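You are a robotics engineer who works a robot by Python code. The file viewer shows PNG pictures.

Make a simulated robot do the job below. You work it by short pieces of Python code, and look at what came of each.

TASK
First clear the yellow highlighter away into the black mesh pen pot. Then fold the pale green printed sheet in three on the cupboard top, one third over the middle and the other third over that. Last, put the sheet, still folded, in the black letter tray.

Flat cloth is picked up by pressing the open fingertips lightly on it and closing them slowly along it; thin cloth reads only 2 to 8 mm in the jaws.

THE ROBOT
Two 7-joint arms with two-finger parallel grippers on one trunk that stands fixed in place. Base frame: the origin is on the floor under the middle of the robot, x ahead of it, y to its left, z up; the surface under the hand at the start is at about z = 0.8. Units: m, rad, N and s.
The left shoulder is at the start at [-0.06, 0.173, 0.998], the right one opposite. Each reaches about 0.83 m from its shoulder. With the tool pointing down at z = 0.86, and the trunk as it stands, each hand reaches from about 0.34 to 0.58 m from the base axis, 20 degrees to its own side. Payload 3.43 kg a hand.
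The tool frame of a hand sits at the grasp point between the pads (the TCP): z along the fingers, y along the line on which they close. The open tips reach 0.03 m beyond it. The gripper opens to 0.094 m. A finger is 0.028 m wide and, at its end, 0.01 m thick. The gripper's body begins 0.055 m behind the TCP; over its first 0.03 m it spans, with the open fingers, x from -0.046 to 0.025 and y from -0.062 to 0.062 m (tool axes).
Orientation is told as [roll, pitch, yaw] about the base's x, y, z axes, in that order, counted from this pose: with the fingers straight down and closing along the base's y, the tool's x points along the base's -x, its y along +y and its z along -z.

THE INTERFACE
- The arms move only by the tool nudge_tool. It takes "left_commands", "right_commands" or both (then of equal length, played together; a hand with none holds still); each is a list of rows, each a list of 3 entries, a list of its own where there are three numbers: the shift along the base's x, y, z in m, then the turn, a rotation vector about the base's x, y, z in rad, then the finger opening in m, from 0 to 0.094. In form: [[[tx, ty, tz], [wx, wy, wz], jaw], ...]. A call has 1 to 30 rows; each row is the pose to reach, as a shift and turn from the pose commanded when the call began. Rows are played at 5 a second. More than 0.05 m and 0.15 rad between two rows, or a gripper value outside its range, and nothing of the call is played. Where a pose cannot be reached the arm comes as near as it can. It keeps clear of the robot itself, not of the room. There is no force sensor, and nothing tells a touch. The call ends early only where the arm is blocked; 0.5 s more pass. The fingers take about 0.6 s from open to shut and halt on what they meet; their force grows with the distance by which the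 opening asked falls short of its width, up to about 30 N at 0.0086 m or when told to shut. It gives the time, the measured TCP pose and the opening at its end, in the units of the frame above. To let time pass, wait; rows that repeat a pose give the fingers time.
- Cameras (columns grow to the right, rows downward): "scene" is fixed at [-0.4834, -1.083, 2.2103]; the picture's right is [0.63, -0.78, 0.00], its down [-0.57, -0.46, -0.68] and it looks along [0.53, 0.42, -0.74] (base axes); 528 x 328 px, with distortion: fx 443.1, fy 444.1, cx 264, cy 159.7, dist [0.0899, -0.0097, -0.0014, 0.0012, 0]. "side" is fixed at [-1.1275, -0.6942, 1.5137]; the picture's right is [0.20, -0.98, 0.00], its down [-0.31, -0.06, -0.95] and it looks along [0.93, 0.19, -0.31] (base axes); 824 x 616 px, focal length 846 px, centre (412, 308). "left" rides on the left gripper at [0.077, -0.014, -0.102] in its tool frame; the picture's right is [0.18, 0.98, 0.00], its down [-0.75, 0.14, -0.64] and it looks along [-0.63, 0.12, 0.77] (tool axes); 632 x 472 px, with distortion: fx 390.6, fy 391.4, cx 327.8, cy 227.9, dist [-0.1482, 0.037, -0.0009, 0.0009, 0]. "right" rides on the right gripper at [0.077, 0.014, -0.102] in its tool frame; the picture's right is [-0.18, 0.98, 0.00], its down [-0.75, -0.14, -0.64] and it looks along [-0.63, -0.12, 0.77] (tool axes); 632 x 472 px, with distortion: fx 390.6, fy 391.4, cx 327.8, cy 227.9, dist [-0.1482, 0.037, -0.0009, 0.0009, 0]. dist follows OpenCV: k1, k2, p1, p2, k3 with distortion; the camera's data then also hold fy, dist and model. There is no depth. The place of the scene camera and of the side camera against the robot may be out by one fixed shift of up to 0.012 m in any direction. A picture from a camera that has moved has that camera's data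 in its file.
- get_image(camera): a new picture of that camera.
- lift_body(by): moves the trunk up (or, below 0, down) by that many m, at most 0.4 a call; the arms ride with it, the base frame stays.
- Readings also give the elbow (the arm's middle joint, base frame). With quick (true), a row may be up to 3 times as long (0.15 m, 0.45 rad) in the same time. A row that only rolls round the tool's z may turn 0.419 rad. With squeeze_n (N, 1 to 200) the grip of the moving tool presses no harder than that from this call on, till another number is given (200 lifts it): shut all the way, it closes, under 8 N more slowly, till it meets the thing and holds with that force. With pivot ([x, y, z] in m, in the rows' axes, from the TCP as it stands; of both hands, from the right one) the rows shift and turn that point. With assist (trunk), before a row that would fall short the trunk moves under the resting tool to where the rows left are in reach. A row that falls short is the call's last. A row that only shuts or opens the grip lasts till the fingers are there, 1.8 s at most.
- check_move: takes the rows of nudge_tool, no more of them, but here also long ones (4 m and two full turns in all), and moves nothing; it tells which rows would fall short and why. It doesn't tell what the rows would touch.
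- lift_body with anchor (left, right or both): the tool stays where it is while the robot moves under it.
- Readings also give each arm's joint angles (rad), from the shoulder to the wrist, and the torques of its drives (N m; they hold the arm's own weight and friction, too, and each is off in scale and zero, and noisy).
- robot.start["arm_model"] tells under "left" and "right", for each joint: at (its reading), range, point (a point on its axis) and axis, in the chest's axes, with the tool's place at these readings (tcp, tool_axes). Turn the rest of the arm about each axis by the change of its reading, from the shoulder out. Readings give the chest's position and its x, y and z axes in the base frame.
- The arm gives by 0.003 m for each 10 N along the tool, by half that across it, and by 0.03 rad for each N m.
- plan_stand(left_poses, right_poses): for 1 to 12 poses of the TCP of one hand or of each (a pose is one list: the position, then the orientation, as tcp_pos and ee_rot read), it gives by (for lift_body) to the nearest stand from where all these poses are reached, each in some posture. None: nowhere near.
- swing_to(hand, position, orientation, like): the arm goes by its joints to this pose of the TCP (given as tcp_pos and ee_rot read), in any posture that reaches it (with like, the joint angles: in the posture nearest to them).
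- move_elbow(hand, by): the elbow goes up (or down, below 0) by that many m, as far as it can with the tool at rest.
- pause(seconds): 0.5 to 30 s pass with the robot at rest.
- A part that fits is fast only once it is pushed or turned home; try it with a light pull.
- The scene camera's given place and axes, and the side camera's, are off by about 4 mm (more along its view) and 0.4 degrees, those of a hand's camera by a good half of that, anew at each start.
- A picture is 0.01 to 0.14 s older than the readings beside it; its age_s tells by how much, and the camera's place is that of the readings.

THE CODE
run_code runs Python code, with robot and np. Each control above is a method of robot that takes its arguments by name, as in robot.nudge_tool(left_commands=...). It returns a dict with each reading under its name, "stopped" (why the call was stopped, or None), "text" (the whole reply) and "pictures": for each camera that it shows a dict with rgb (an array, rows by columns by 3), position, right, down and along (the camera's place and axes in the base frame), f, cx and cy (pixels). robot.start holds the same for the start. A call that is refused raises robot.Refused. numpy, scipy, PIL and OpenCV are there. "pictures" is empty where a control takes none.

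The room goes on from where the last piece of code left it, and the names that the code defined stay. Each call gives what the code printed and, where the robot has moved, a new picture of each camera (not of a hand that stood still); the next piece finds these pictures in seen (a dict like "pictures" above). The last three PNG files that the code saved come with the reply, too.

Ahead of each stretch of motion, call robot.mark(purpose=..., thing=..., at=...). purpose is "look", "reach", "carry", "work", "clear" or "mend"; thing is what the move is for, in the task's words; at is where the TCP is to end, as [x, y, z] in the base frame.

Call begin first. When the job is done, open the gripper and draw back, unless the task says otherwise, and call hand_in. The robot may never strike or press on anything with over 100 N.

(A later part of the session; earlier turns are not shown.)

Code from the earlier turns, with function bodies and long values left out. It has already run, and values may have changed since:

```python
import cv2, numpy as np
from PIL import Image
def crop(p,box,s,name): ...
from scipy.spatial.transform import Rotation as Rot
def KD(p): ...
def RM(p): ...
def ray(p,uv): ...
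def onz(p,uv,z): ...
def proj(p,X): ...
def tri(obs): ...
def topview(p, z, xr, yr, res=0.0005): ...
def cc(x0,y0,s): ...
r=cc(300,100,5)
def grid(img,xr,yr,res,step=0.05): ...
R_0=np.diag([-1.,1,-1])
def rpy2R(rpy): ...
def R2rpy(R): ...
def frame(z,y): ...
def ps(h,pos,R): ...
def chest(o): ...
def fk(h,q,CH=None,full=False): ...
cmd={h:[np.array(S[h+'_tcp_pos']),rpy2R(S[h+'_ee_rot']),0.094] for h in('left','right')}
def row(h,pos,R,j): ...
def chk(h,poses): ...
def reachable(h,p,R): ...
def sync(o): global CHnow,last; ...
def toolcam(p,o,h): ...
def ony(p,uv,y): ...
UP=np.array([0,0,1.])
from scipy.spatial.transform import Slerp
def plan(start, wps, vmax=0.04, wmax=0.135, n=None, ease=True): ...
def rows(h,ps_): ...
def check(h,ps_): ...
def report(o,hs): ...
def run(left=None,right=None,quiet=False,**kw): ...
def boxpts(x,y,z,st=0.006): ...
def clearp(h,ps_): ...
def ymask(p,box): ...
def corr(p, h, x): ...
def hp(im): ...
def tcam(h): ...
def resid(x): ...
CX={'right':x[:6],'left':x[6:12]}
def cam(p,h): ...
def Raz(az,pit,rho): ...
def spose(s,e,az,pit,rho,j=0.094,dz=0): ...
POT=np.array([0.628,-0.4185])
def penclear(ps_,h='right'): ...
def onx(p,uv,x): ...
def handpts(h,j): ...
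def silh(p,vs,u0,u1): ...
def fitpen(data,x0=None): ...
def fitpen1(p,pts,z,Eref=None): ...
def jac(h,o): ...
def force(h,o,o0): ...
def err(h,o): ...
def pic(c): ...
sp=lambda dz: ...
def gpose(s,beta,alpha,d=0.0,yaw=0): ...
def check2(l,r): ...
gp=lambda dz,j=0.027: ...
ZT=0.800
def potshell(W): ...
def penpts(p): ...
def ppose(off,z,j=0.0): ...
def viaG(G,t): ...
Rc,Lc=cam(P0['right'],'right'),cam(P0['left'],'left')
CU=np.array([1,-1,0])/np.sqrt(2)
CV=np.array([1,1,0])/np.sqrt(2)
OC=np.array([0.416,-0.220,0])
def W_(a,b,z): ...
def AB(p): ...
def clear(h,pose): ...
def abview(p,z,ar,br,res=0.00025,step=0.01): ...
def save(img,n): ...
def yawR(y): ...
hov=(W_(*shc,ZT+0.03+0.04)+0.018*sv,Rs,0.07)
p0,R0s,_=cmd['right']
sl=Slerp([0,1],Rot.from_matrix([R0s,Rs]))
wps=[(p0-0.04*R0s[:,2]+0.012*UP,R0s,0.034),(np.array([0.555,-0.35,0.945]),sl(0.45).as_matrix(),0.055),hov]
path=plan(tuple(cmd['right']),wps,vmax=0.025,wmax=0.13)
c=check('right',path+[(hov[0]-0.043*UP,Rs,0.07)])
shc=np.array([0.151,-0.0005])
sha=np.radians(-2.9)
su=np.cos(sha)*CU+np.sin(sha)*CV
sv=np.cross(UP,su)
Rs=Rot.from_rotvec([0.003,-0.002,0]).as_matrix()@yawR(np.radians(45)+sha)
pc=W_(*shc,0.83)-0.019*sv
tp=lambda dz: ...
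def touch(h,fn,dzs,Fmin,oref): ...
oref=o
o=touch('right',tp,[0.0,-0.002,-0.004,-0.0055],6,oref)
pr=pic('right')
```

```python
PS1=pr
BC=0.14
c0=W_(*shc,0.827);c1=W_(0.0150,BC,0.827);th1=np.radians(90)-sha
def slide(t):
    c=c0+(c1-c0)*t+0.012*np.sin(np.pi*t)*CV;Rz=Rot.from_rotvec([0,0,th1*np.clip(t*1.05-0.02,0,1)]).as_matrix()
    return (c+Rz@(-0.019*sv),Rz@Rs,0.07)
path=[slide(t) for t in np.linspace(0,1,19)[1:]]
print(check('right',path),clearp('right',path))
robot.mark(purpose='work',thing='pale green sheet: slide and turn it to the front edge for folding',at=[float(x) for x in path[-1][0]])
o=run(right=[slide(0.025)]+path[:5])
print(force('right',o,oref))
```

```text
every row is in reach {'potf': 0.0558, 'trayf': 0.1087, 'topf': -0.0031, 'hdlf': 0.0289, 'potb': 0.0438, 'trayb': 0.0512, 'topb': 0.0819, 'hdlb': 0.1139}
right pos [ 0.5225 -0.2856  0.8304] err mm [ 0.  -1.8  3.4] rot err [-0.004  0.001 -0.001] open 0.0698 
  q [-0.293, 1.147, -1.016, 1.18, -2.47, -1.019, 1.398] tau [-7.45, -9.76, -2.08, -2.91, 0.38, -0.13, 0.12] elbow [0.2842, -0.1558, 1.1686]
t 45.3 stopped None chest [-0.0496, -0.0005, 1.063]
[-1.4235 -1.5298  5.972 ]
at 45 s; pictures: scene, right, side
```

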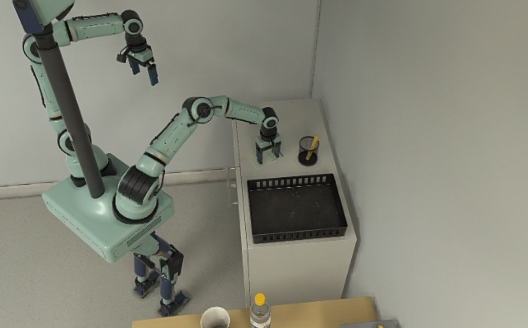

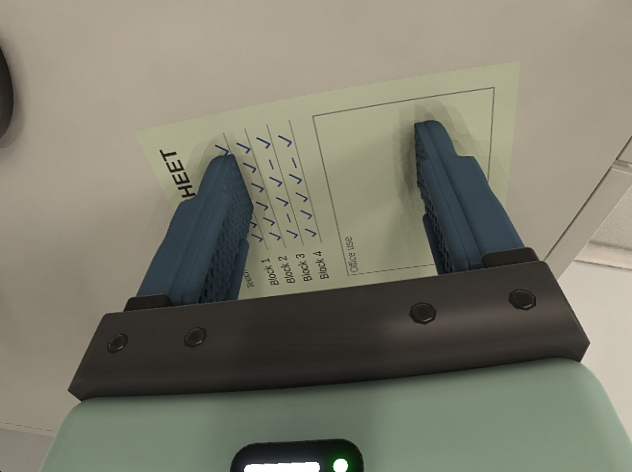

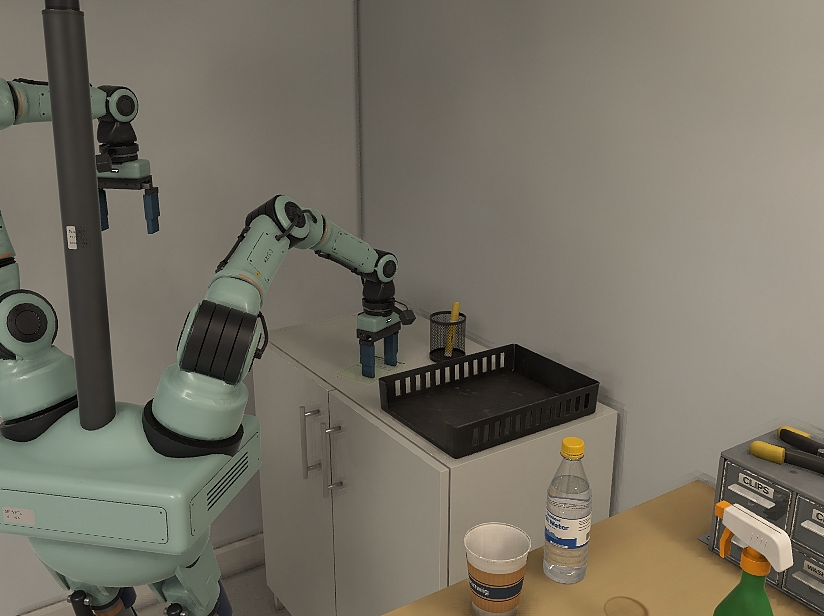

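```python
SL=0.146;TH=SL/3;ZP=0.8008
RL0=frame(CU,UP)   # camera to the left, jaws upright
def RL(rho): return RL0@Rot.from_rotvec([0,0,rho]).as_matrix()
def foldpose(side,phi,rho0,r=0.034,a=-0.051,j=0.0,lift=0.0,bc=None):
    # side +1: left flap; phi: fold angle
    bc=BC if bc is None else bc
    return (W_(a,bc+side*(TH/2+r*np.cos(phi)),ZP+r*np.sin(phi)+lift),RL(rho0+side*phi),j)
def longchk(h,ps_):
    # rows with unwrapped turns are relative to the start, so keep steps small enough to be unambiguous
    return robot.check_move(**{h+'_commands':rows(h,ps_)})['text']
for first,r1,r2 in[(1,0,np.pi),(1,np.pi,2*np.pi),(-1,np.pi,0),(-1,2*np.pi,np.pi)]:
    pre=foldpose(first,0,r1,a=-0.10,j=0.03)
    seq=[p for p in plan(tuple(cmd['left']),[pre],ease=False)][3::4]+[pre]+[foldpose(first,p,r1) for p in np.linspace(0,2.8,7)]+[foldpose(first,2.8,r1,a=-0.09),foldpose(-first,0,r2,a=-0.09)]+[foldpose(-first,p,r2) for p in np.linspace(0,2.8,7)]
    print(first,round(r1,1),len(seq),longchk('left',seq))
```

```text
1 0 22 left hand would fall short: row 4, 5, 6, 7, 8, 9, 22 (row 4: joint 5 at its end (1 is at the shoulder); short by 0.073 m and 0.419 rad; another posture of the arm reaches the last pose; with assist the robot looks for a place from which the rows are in reach)
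1 3.1 20 left hand would fall short: row 9, 10, 11, 12, 13, 14, 15, 16, 17 (row 9: joint 5, 7 at its end (1 is at the shoulder); short by 0.003 m and 0.07 rad; another posture of the arm reaches the last pose; with assist the robot looks for a place from which the rows are in reach)
-1 3.1 20 every row is in reach
-1 6.3 22 left hand would fall short: row 4, 5, 6, 7, 8, 9, 10, 11, 12, 13, 14, 15, 16, 17, 18, 19, 20, 21, 22 (row 4: joint 4, 5 at its end (1 is at the shoulder); short by 0.053 m and 0.314 rad; another posture of the arm reaches the last pose; with assist the robot looks for a place from which the rows are in reach)
at 45 s; pictures: scene, side
```

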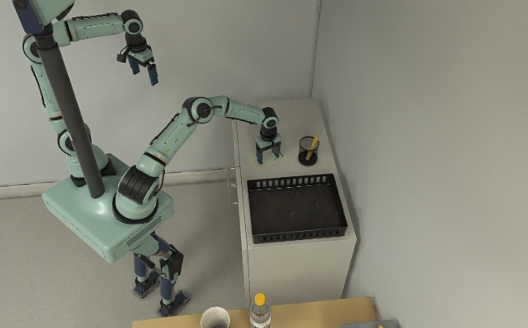

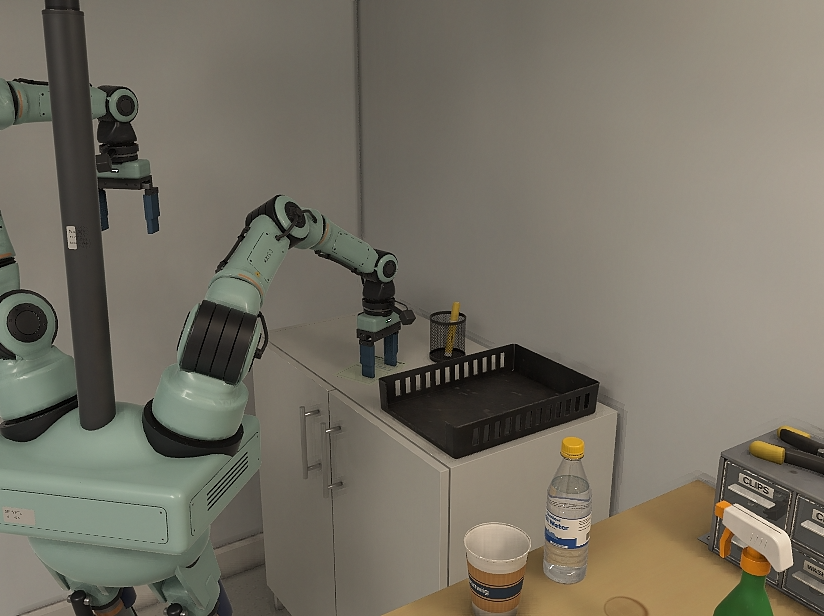

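```python
rp=path[5:-1]+[slide(0.98),slide(1.0)]
pre=foldpose(-1,0,np.pi,a=-0.09,j=0.03)
Rm=Slerp([0,1],Rot.from_matrix([cmd['left'][1],pre[1]]))(0.7).as_matrix()
lp=plan(tuple(cmd['left']),[(W_(-0.135,0.16,0.90),Rm,0.05),pre],vmax=0.035,wmax=0.13)
c=check2(lp,rp);print(len(lp),len(rp),c,clearp('left',lp))
robot.mark(purpose='work',thing='pale green sheet: slide it to the front edge, left hand to its right third',at=[float(x) for x in rp[-1][0]])
if c.startswith('every'): o=run(left=lp,right=rp);print(force('right',o,oref))
```

```text
16 14 every row is in reach {'potf': 0.3141, 'trayf': 0.2192, 'topf': 0.042, 'hdlf': 0.0175, 'potb': 0.3968, 'trayb': 0.2321, 'topb': 0.127, 'hdlb': 0.0821}
left pos [ 0.409  -0.0988  0.7997] err mm [-1.1 -0.2 -1.1] rot err [-0.002  0.001 -0.002] open 0.0302 
  q [1.0, 2.063, 1.004, 1.953, -0.798, -0.417, -0.089] tau [-4.68, -5.8, 6.03, 5.97, -0.42, 0.35, -0.11] elbow [0.1379, 0.3213, 0.8187]
right pos [ 0.539  -0.1459  0.8307] err mm [-0.  -0.9  3.7] rot err [-0.004 -0.004  0.002] open 0.0697 
  q [-0.494, 1.232, -0.963, 1.138, -2.508, -1.025, 0.496] tau [-6.64, -9.94, -2.31, -2.37, 0.33, -0.05, 0.11] elbow [0.276, -0.0894, 1.1649]
t 49.7 stopped None chest [-0.0505, -0.0002, 1.0634]
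[-0.3282 -0.81    5.7263]
at 50 s; pictures: scene, right, left, side
```

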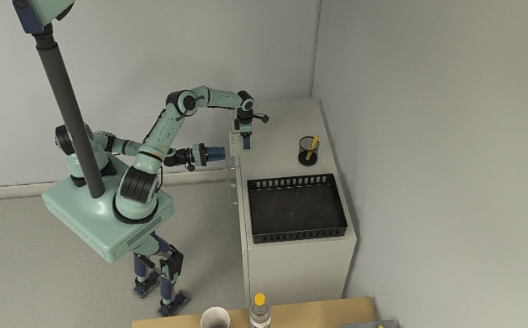

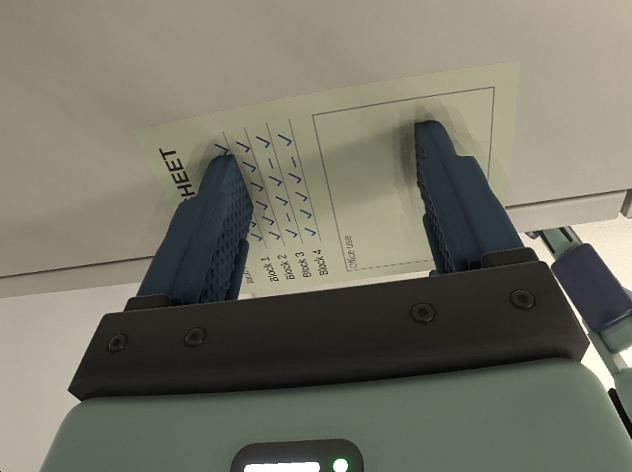

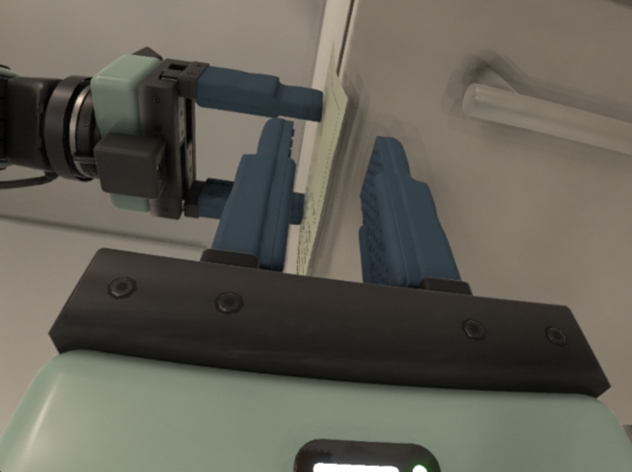

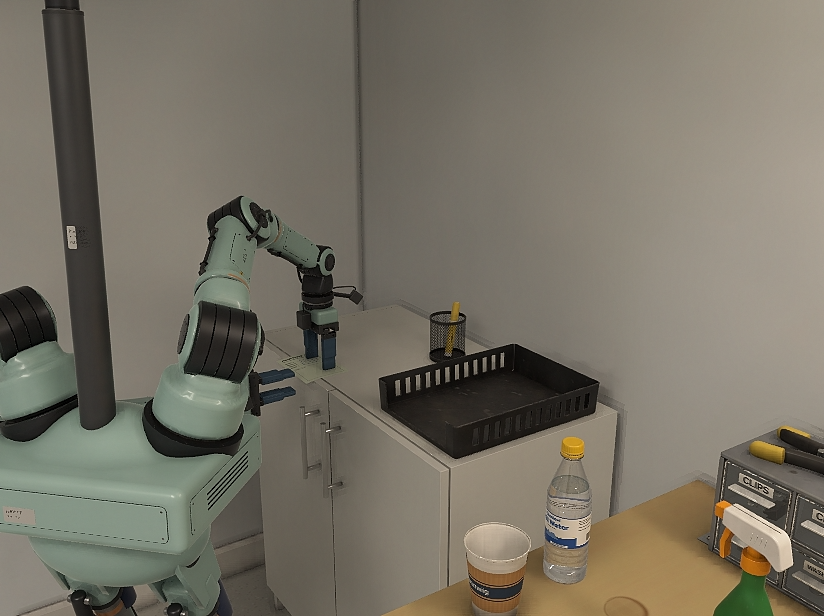

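```python
pr=cam(seen['right'],'right');pl=cam(seen['left'],'left')
save(abview(pr,0.8005,(-0.06,0.09),(0.04,0.24),0.0002),'a.png')
crop(pl,(260,0,440,290),4,'b.png')
print(AB(pl['position']),AB(pr['position']),AB(np.array(last['left_tcp_pos'])),AB(np.array(last['right_tcp_pos'])))
```

```text
[-0.1924  0.0068  0.8151] [0.1141 0.1227 0.9361] [-0.0907  0.0808  0.7997] [0.0346 0.1394 0.8307]
at 50 s; pictures: a.png, b.png
```

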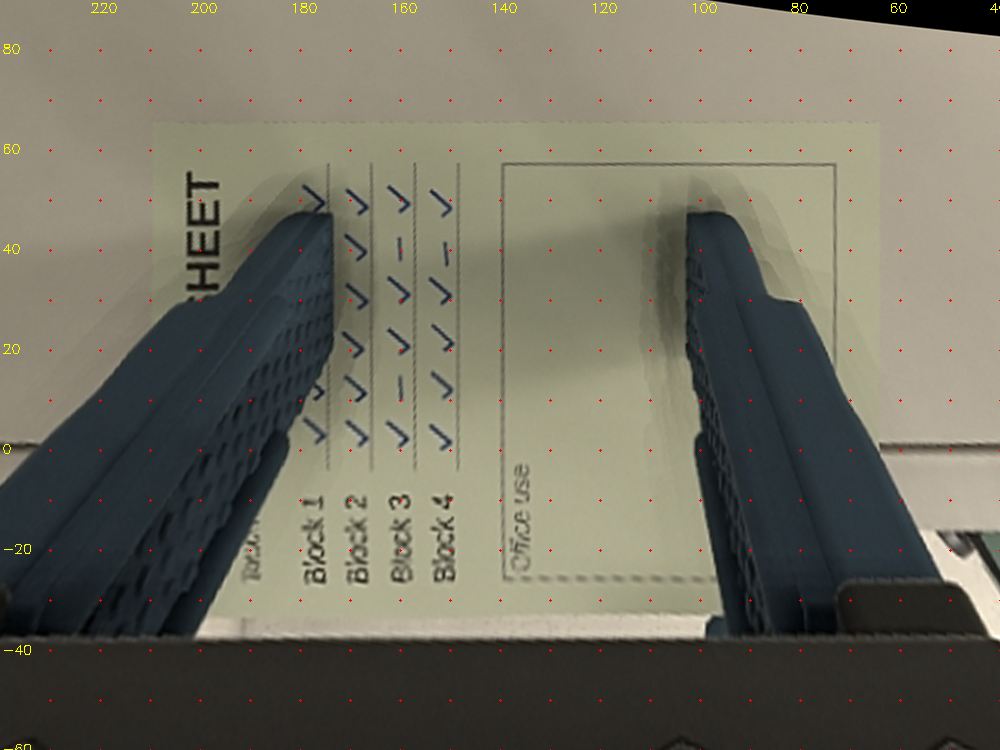

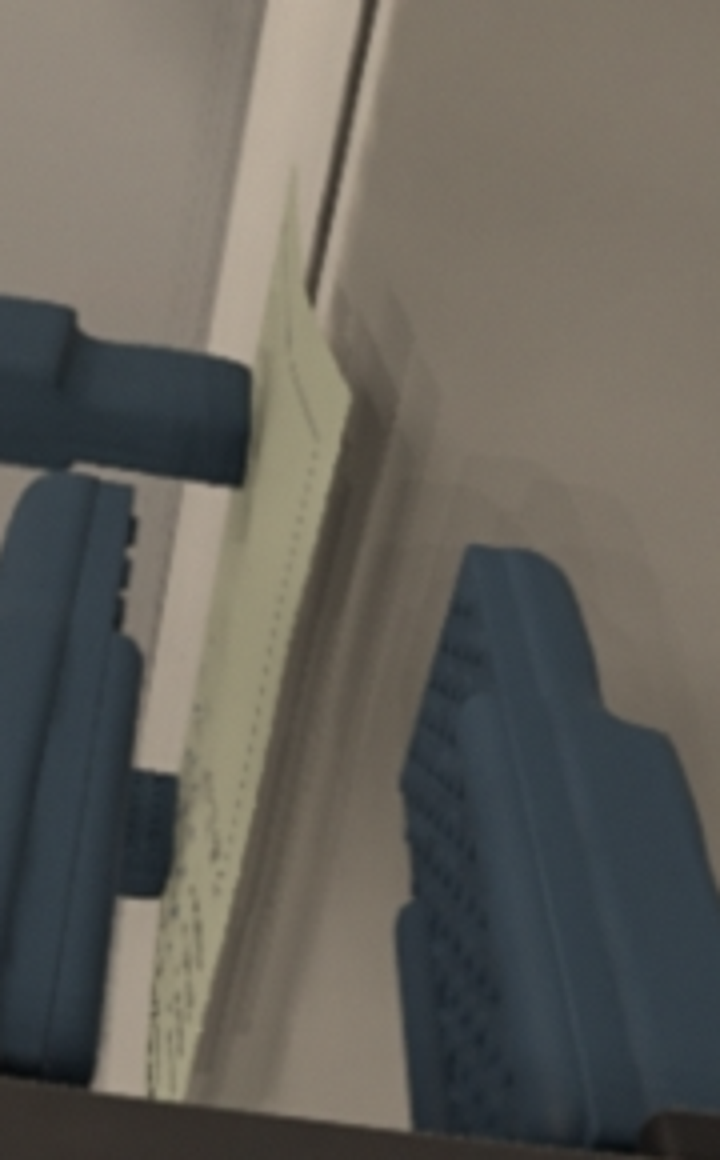

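```python
def ona(p,uv,a):
    o_,d=ray(p,uv);t=(a-(o_-OC)@CU)/(d@CU);return AB(o_+d*t)
def onb(p,uv,b):
    o_,d=ray(p,uv);t=(b-(o_-OC)@CV)/(d@CV);return AB(o_+d*t)
g=cc(260,0,4)
for uv in[(350,395),(255,810),(185,1100)]: print('front edge',ona(pl,g(*uv),-0.034))
print('corner by b',onb(pl,g(350,395),0.064),'far corner',onb(pl,g(294,165),0.064),ona(pl,g(294,165),0.0655))
for uv in[(395,0),(335,290)]: print('door edge',ona(pl,g(*uv),-0.019))
for uv in[(366,0),(308,290)]: print('top edge',ona(pl,g(*uv),0.001))
print('right tips',ona(pl,g(250,368),0.0486),ona(pl,g(243,487),0.0206))
TLc=corr(tcam('left'),'left',CX['left'])
print('left pads',ony(TLc,g(133,487),-0.0151),onx(TLc,g(133,487),0.014),ony(TLc,g(468,546),0.0151),ony(TLc,g(400,790),0.0151))
```

```text
front edge [-0.034   0.0659  0.7956]
front edge [-0.034   0.1206  0.7957]
front edge [-0.034   0.1742  0.7964]
corner by b [-0.039   0.064   0.7962] far corner [0.0515 0.064  0.801 ] [0.0655 0.0673 0.8002]
door edge [-0.019   0.0294  0.7983]
door edge [-0.019   0.0599  0.798 ]
top edge [0.001  0.0327 0.7995]
top edge [0.001  0.0666 0.7993]
right tips [0.0486 0.0952 0.8019] [0.0206 0.1028 0.8012]
left pads [ 0.0506 -0.0151 -0.0497] [ 0.014  -0.0159  0.0282] [0.0139 0.0151 0.0281] [-0.0134  0.0151  0.0271]
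at 50 s; pictures: none, as the robot has not moved
```

```python
BC=0.1378;ZP=0.8003
p0,Rr,_=cmd['right']
p1=p0-0.008*CU
lg=foldpose(-1,0,np.pi,r=0.0335,a=-0.0525,j=0.03)
lp=plan(tuple(cmd['left']),[lg],n=4)
rp=[(p0-0.004*CU,Rr,0.07),(p1,Rr,0.07)]
print(check2(lp,rp),clearp('left',lp))
robot.mark(purpose='reach',thing='right third of the sheet',at=[float(x) for x in lg[0]])
o=run(left=lp+[(lg[0],lg[1],0.012),(lg[0],lg[1],0.0),(lg[0],lg[1],0.0),(lg[0],lg[1],0.0)],right=rp,squeeze_n=10)
pl=pic('left');crop(pl,(240,0,440,290),4,'b.png')
```

```text
every row is in reach {'potf': 0.2768, 'trayf': 0.2058, 'topf': 0.0045, 'hdlf': 0.0132, 'potb': 0.3594, 'trayb': 0.199, 'topb': 0.0895, 'hdlb': 0.0446}
left pos [ 0.4362 -0.125   0.8005] err mm [0.8 1.3 0.2] rot err [-0.    -0.004 -0.001] open 0.0016 
  q [0.812, 2.0, 1.011, 1.831, -0.874, -0.499, 0.113] tau [-4.98, -7.29, 6.31, 5.73, -0.57, 0.14, -0.1] elbow [0.1802, 0.2957, 0.8398]
right pos [ 0.5343 -0.1393  0.8311] err mm [0.9 0.1 4.1] rot err [-0.003 -0.002  0.002] open 0.0697 
  q [-0.52, 1.229, -0.972, 1.171, -2.494, -1.014, 0.49] tau [-6.48, -9.33, -2.42, -2.29, 0.3, 0.03, 0.19] elbow [0.2732, -0.0828, 1.1717]
t 53.3 stopped None chest [-0.0508, -0.0001, 1.0631]
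at 53 s; pictures: scene, right, left, side, b.png
```

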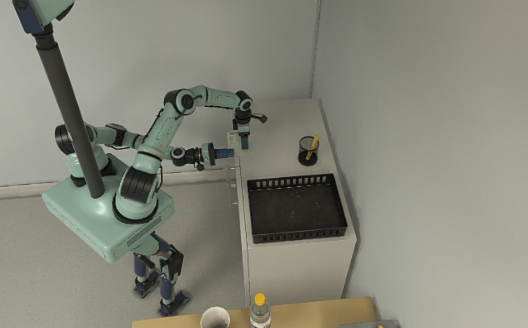

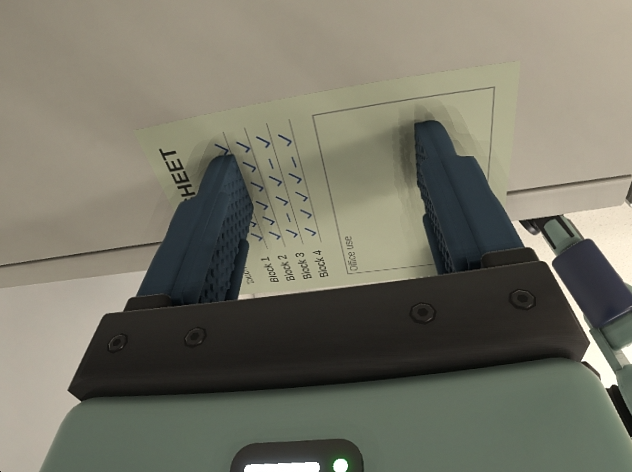

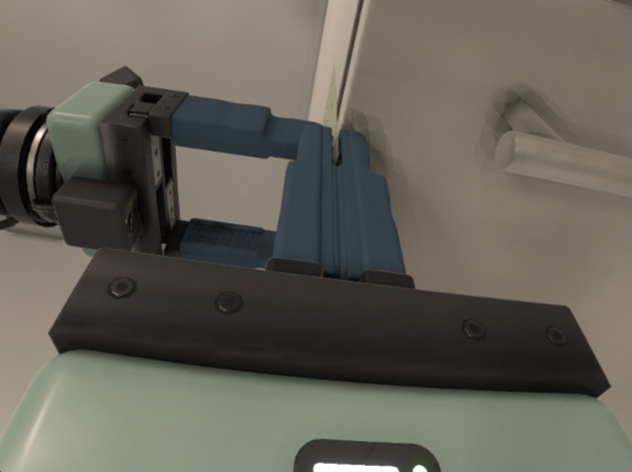

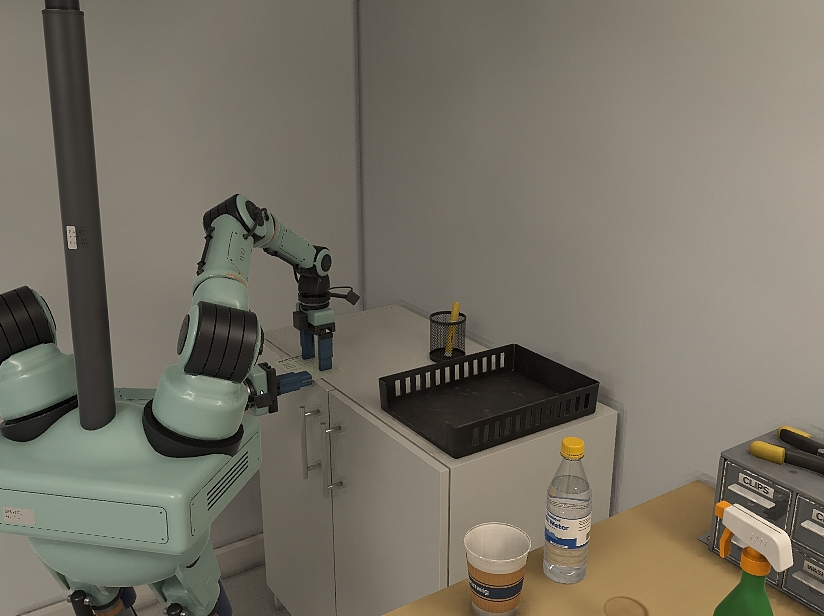

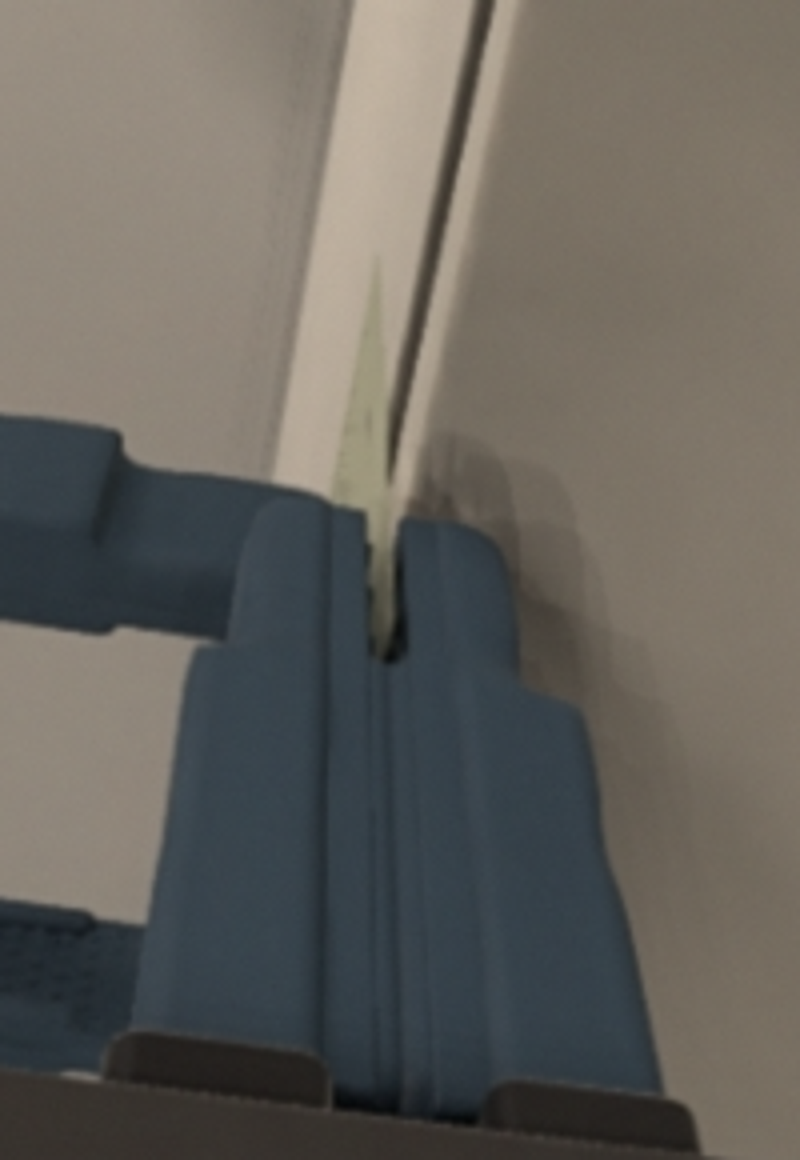

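```python
Rr=yawR(np.radians(135))
hp_=lambda b,z,j,a=0.026:(W_(a,b,z),Rr,j)
rp=[hp_(0.140,0.837,0.07),hp_(0.160,0.839,0.035),hp_(0.180,0.838,0.006),hp_(0.186,0.832,0.006),hp_(0.186,0.8285,0.006)]
robot.mark(purpose='work',thing='hold the sheet down and fold its right third over the middle',at=[float(x) for x in foldpose(-1,2.8,np.pi,r=0.0335,a=-0.0525)[0]])
fp=lambda phi,lift=0.0:foldpose(-1,phi,np.pi,r=0.0335,a=-0.0525,j=0.0,lift=lift)
lp=[tuple(cmd['left'])]*5+[fp(p) for p in np.linspace(0,0.87,8)[1:]]
c=check2(lp,rp);print(c)
o=run(left=lp,right=rp)
```

```text
every row is in reach
left pos [ 0.4461 -0.1157  0.8256] err mm [ 2.3  2.2 -0.3] rot err [-0.002  0.    -0.002] open 0.0016 
  q [0.756, 1.869, 1.002, 1.88, -0.796, -0.564, 1.038] tau [-4.89, -8.29, 6.78, 4.82, -0.72, 0.07, -0.14] elbow [0.2064, 0.3068, 0.8727]
right pos [ 0.5675 -0.1069  0.8313] err mm [ 1.6 -0.   2.8] rot err [-0.004 -0.002  0.002] open 0.0283 
  q [-0.461, 1.333, -0.967, 0.88, -2.51, -1.148, 0.632] tau [-7.39, -11.18, -2.69, -3.14, 0.27, 0.14, 0.16] elbow [0.2828, -0.0845, 1.1318]
t 56.4 stopped None chest [-0.0497, 0.0, 1.0627]
at 57 s; pictures: scene, right, left, side
```

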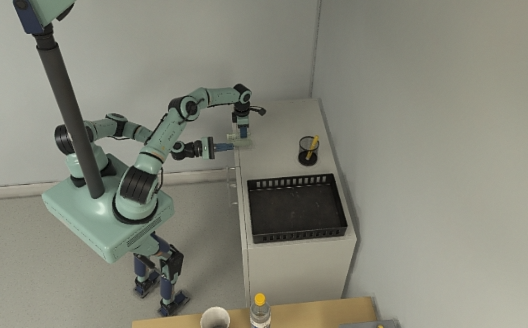

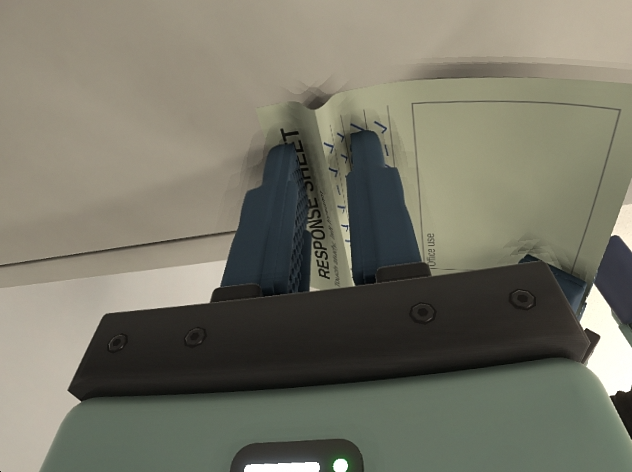

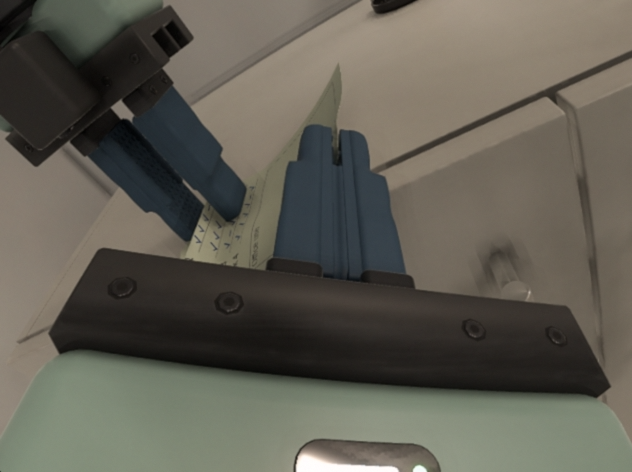

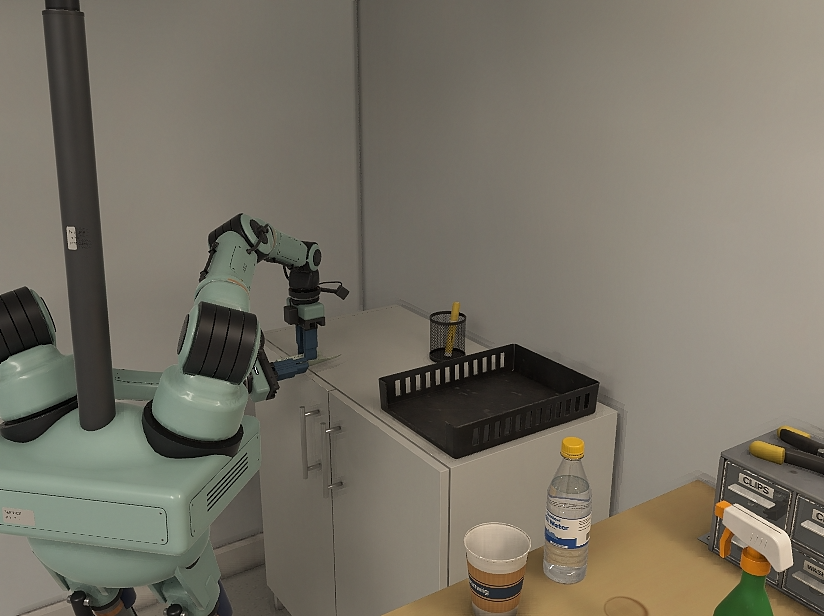

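```python
pr=pic('right');crop(pr,(240,50,632,320),3.5,'a.png')
save(abview(pr,0.8005,(-0.06,0.09),(0.04,0.24),0.0002),'b.png')
crop(pic('side'),(260,320,360,400),11,'c.png')
```

```text
at 57 s; pictures: a.png, b.png, c.png
```

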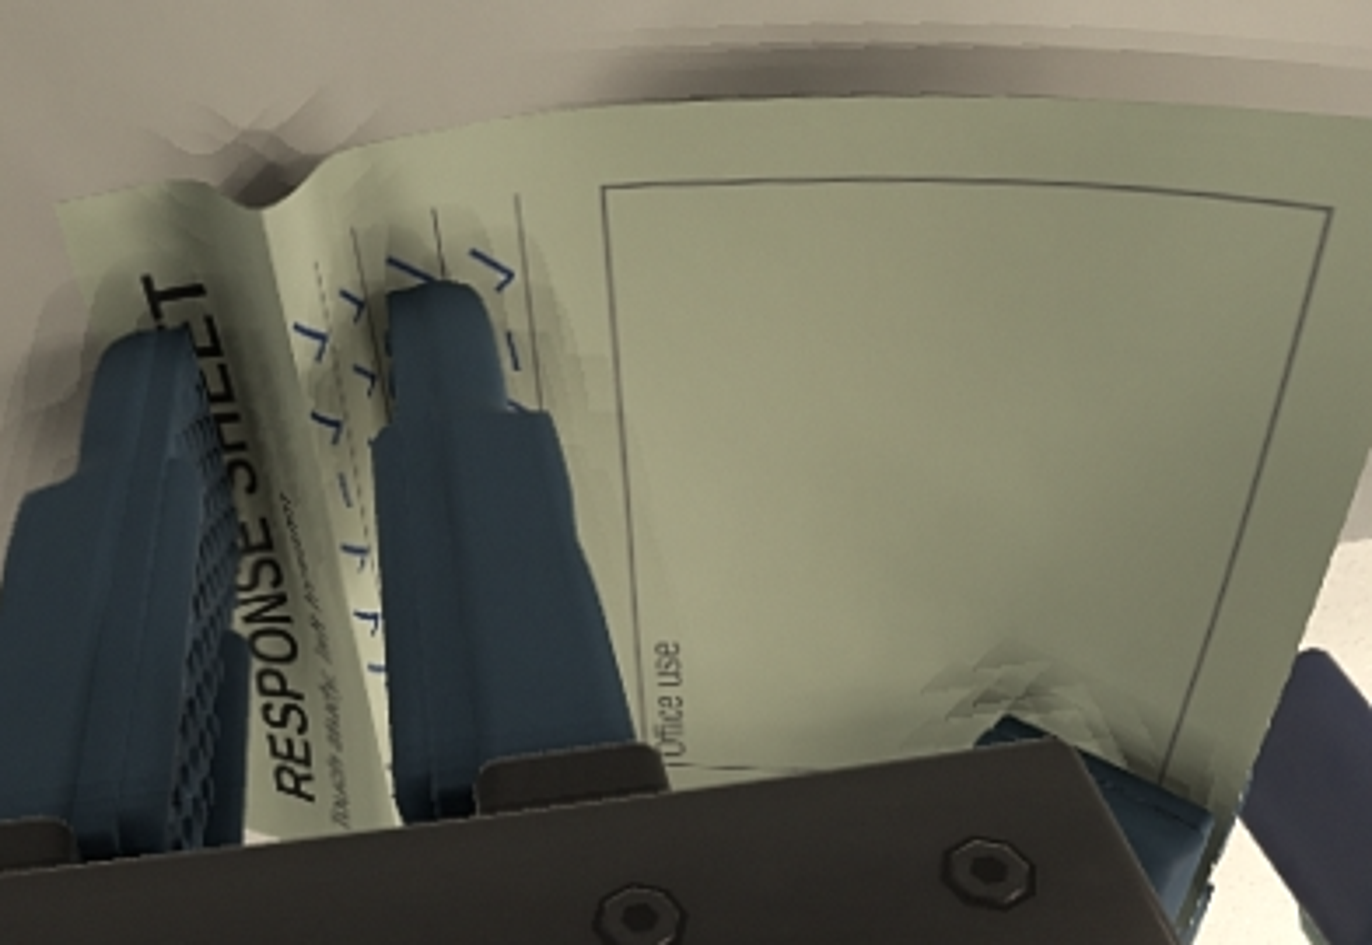

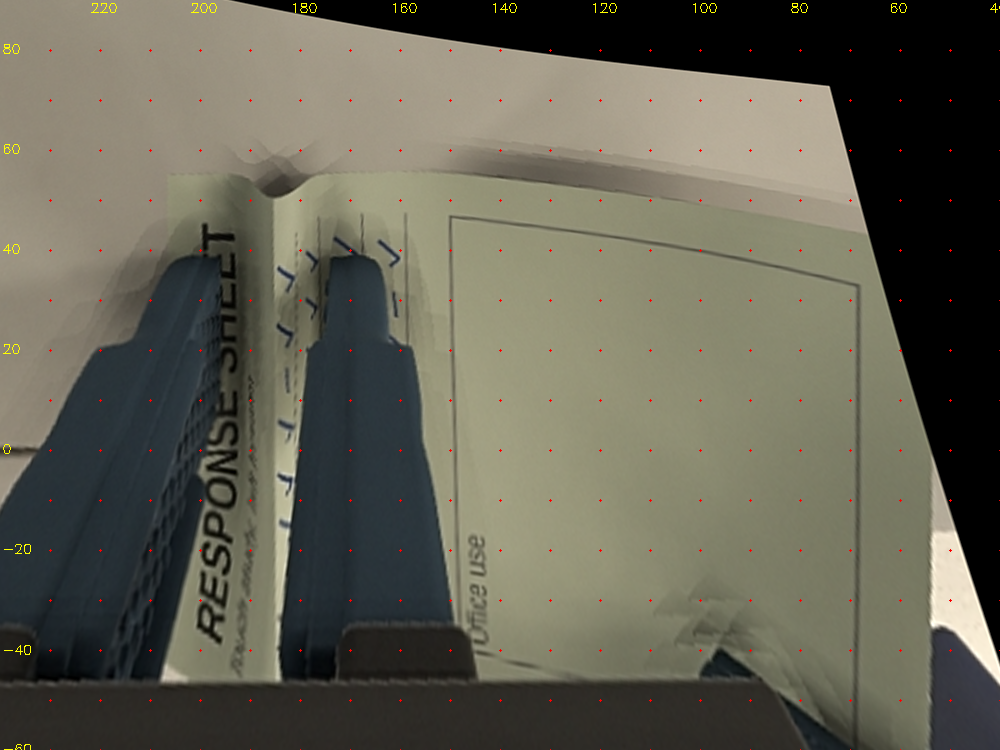

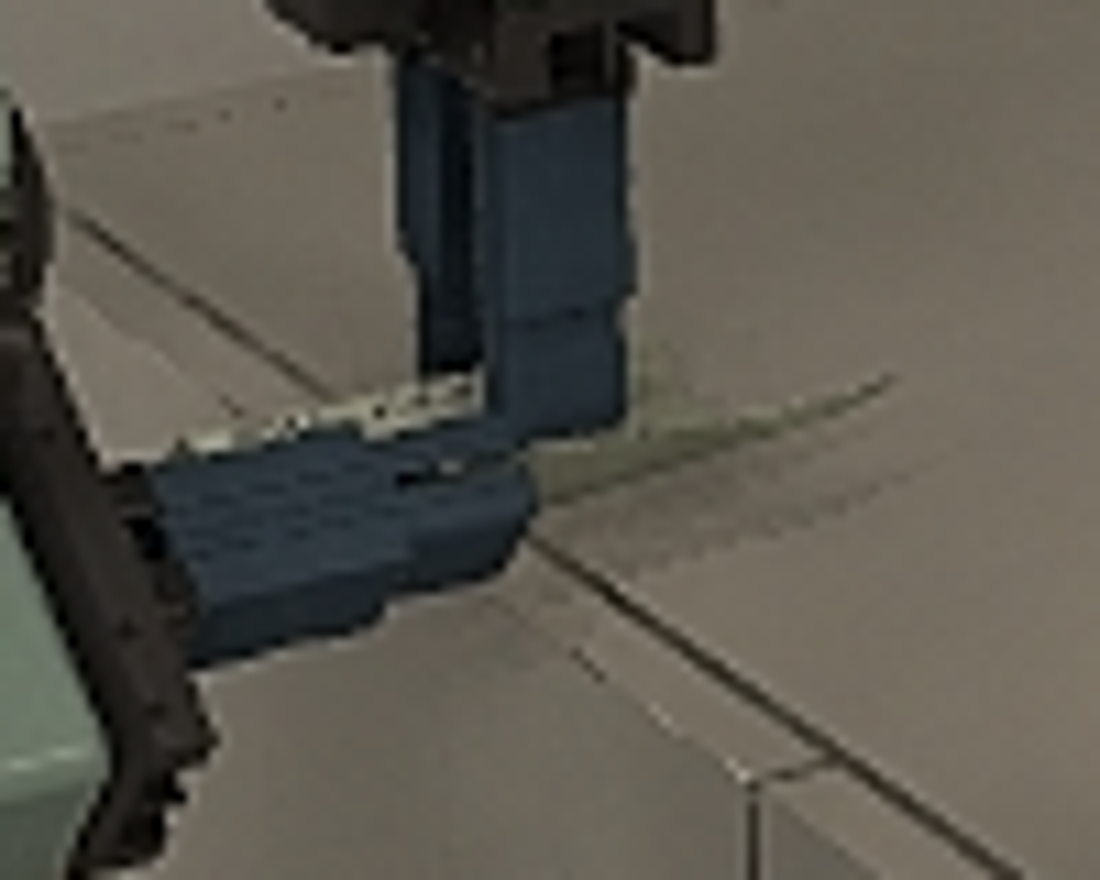

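```python
robot.mark(purpose='mend',thing='ridge in the sheet between the holding fingers',at=[float(x) for x in hp_(0.1825,0.8285,0)[0]])
o=run(right=[hp_(0.185,0.829,0.030),hp_(0.1825,0.829,0.0375),hp_(0.1825,0.829,0.0375)],squeeze_n=200)
pr=pic('right');crop(pr,(200,50,632,320),3.2,'a.png')
save(abview(pr,0.8005,(-0.06,0.09),(0.04,0.24),0.0002),'b.png')
print(last['left_opening'])
```

```text
right pos [ 0.5649 -0.1089  0.8314] err mm [1.5 0.4 2.4] rot err [-0.004 -0.002  0.004] open 0.0377 
  q [-0.468, 1.323, -0.967, 0.908, -2.508, -1.136, 0.618] tau [-8.09, -12.31, -3.12, -3.04, 0.15, -0.25, 0.09] elbow [0.2805, -0.0841, 1.1347]
t 57.7 stopped None chest [-0.0501, -0.0001, 1.0626]
0.0016
at 58 s; pictures: scene, right, side, a.png, b.png
```

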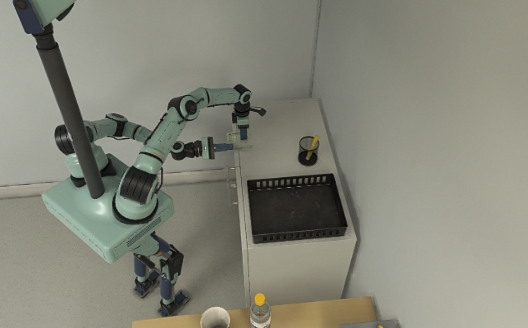

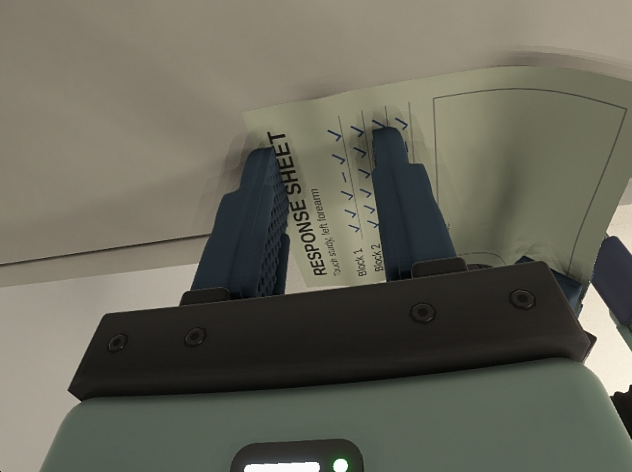

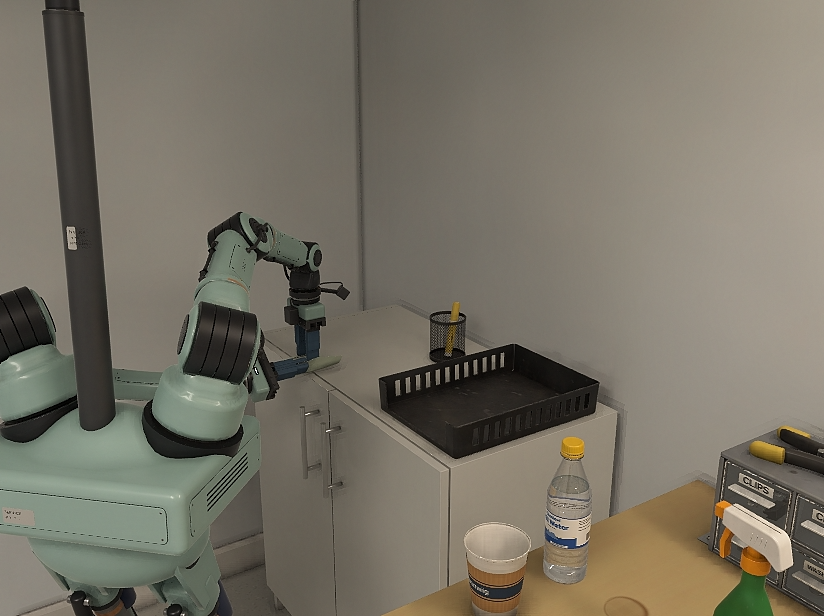

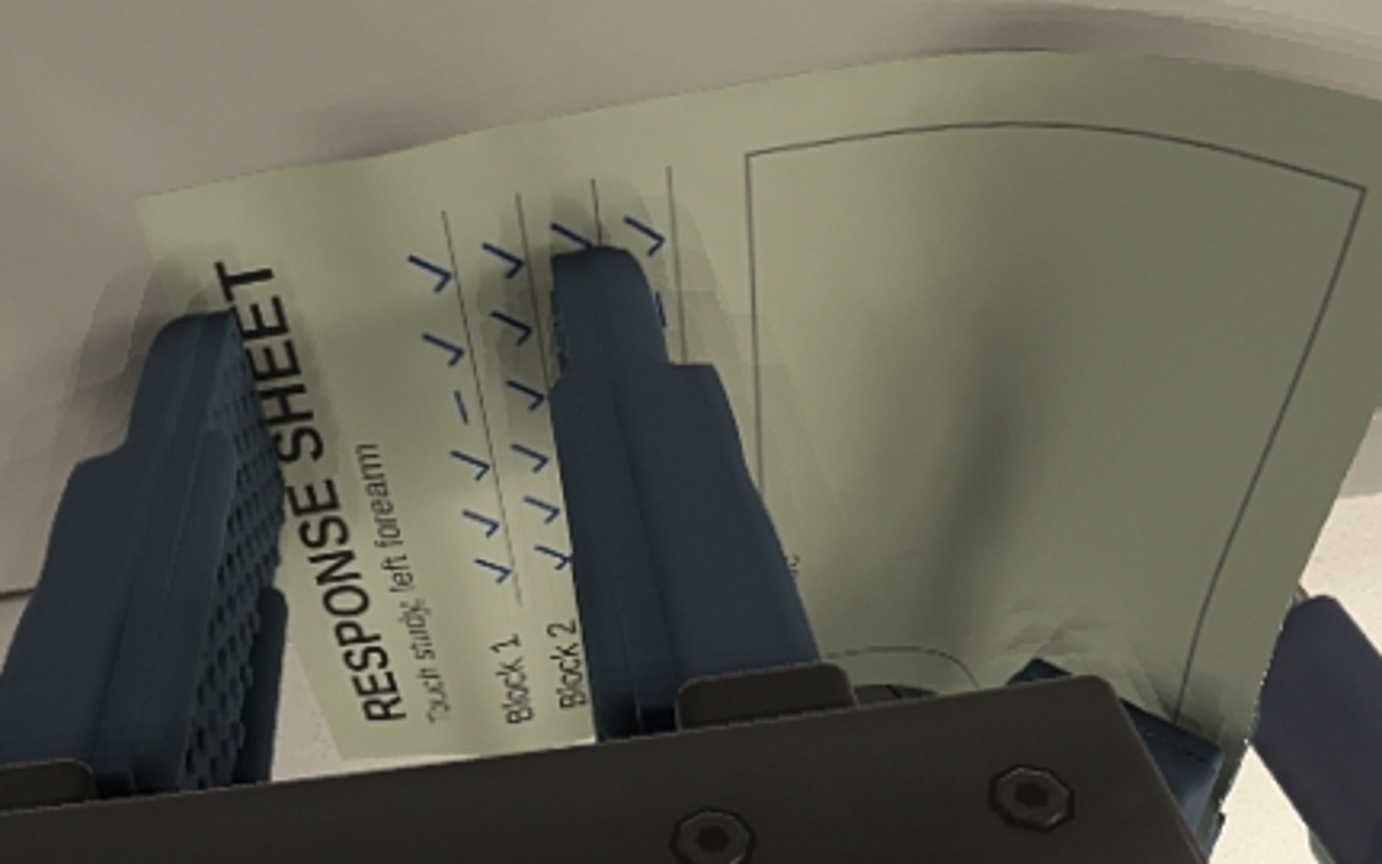

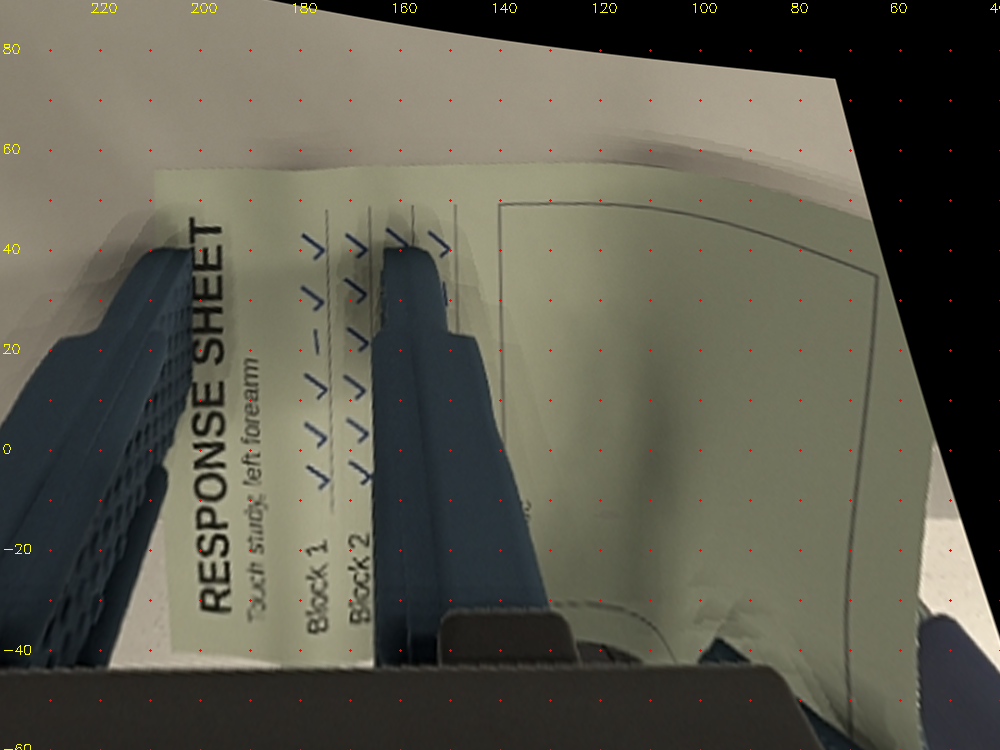

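```python
rp=[hp_(0.1825,0.837,0.0375),hp_(0.185,0.839,0.0375),hp_(0.190,0.839,0.003),hp_(0.193,0.838,0.003),hp_(0.193,0.8365,0.003)]
robot.mark(purpose='work',thing='hold the sheet down and fold its right third over the middle',at=[float(x) for x in W_(-0.0525,0.147,0.812)])
o=run(right=rp,quiet=True);print(o['right_opening'])
def fq(phi,b,z,a=-0.0525,j=0.0,side=-1,rho0=np.pi): return (W_(a,b,z),RL(rho0+side*phi),j)
if o['right_opening']<0.005:
    lp=plan(tuple(cmd['left']),[fq(1.5,0.114,0.844),fq(2.1,0.135,0.843)],wmax=0.14)
    rp=[hp_(0.193,0.831,0.003),hp_(0.193,0.8285,0.003)]
    o=run(left=[tuple(cmd['left'])]*2+lp,right=rp)
pr=pic('right');crop(pr,(200,20,632,320),3.2,'a.png');crop(pic('side'),(260,320,360,400),11,'c.png')
```

```text
0.0037
left pos [ 0.4739 -0.0852  0.8436] err mm [-0.4  2.2  0.6] rot err [ 0.001 -0.001 -0.   ] open 0.0016 
  q [0.841, 1.897, 1.124, 1.862, -0.67, -0.401, 2.112] tau [-5.11, -8.93, 7.08, 4.93, -0.51, 0.16, -0.13] elbow [0.1937, 0.3241, 0.8676]
right pos [ 0.5712 -0.1016  0.8311] err mm [0.3 0.3 2.6] rot err [-0.001 -0.004 -0.002] open 0.0001 
  q [-0.466, 1.374, -1.03, 0.843, -2.438, -1.18, 0.63] tau [-7.1, -10.83, -3.01, -2.98, 0.12, -0.15, 0.19] elbow [0.285, -0.0819, 1.1227]
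t 62.9 stopped None chest [-0.0498, -0.001, 1.0633]
at 63 s; pictures: scene, right, left, side, a.png, c.png
```

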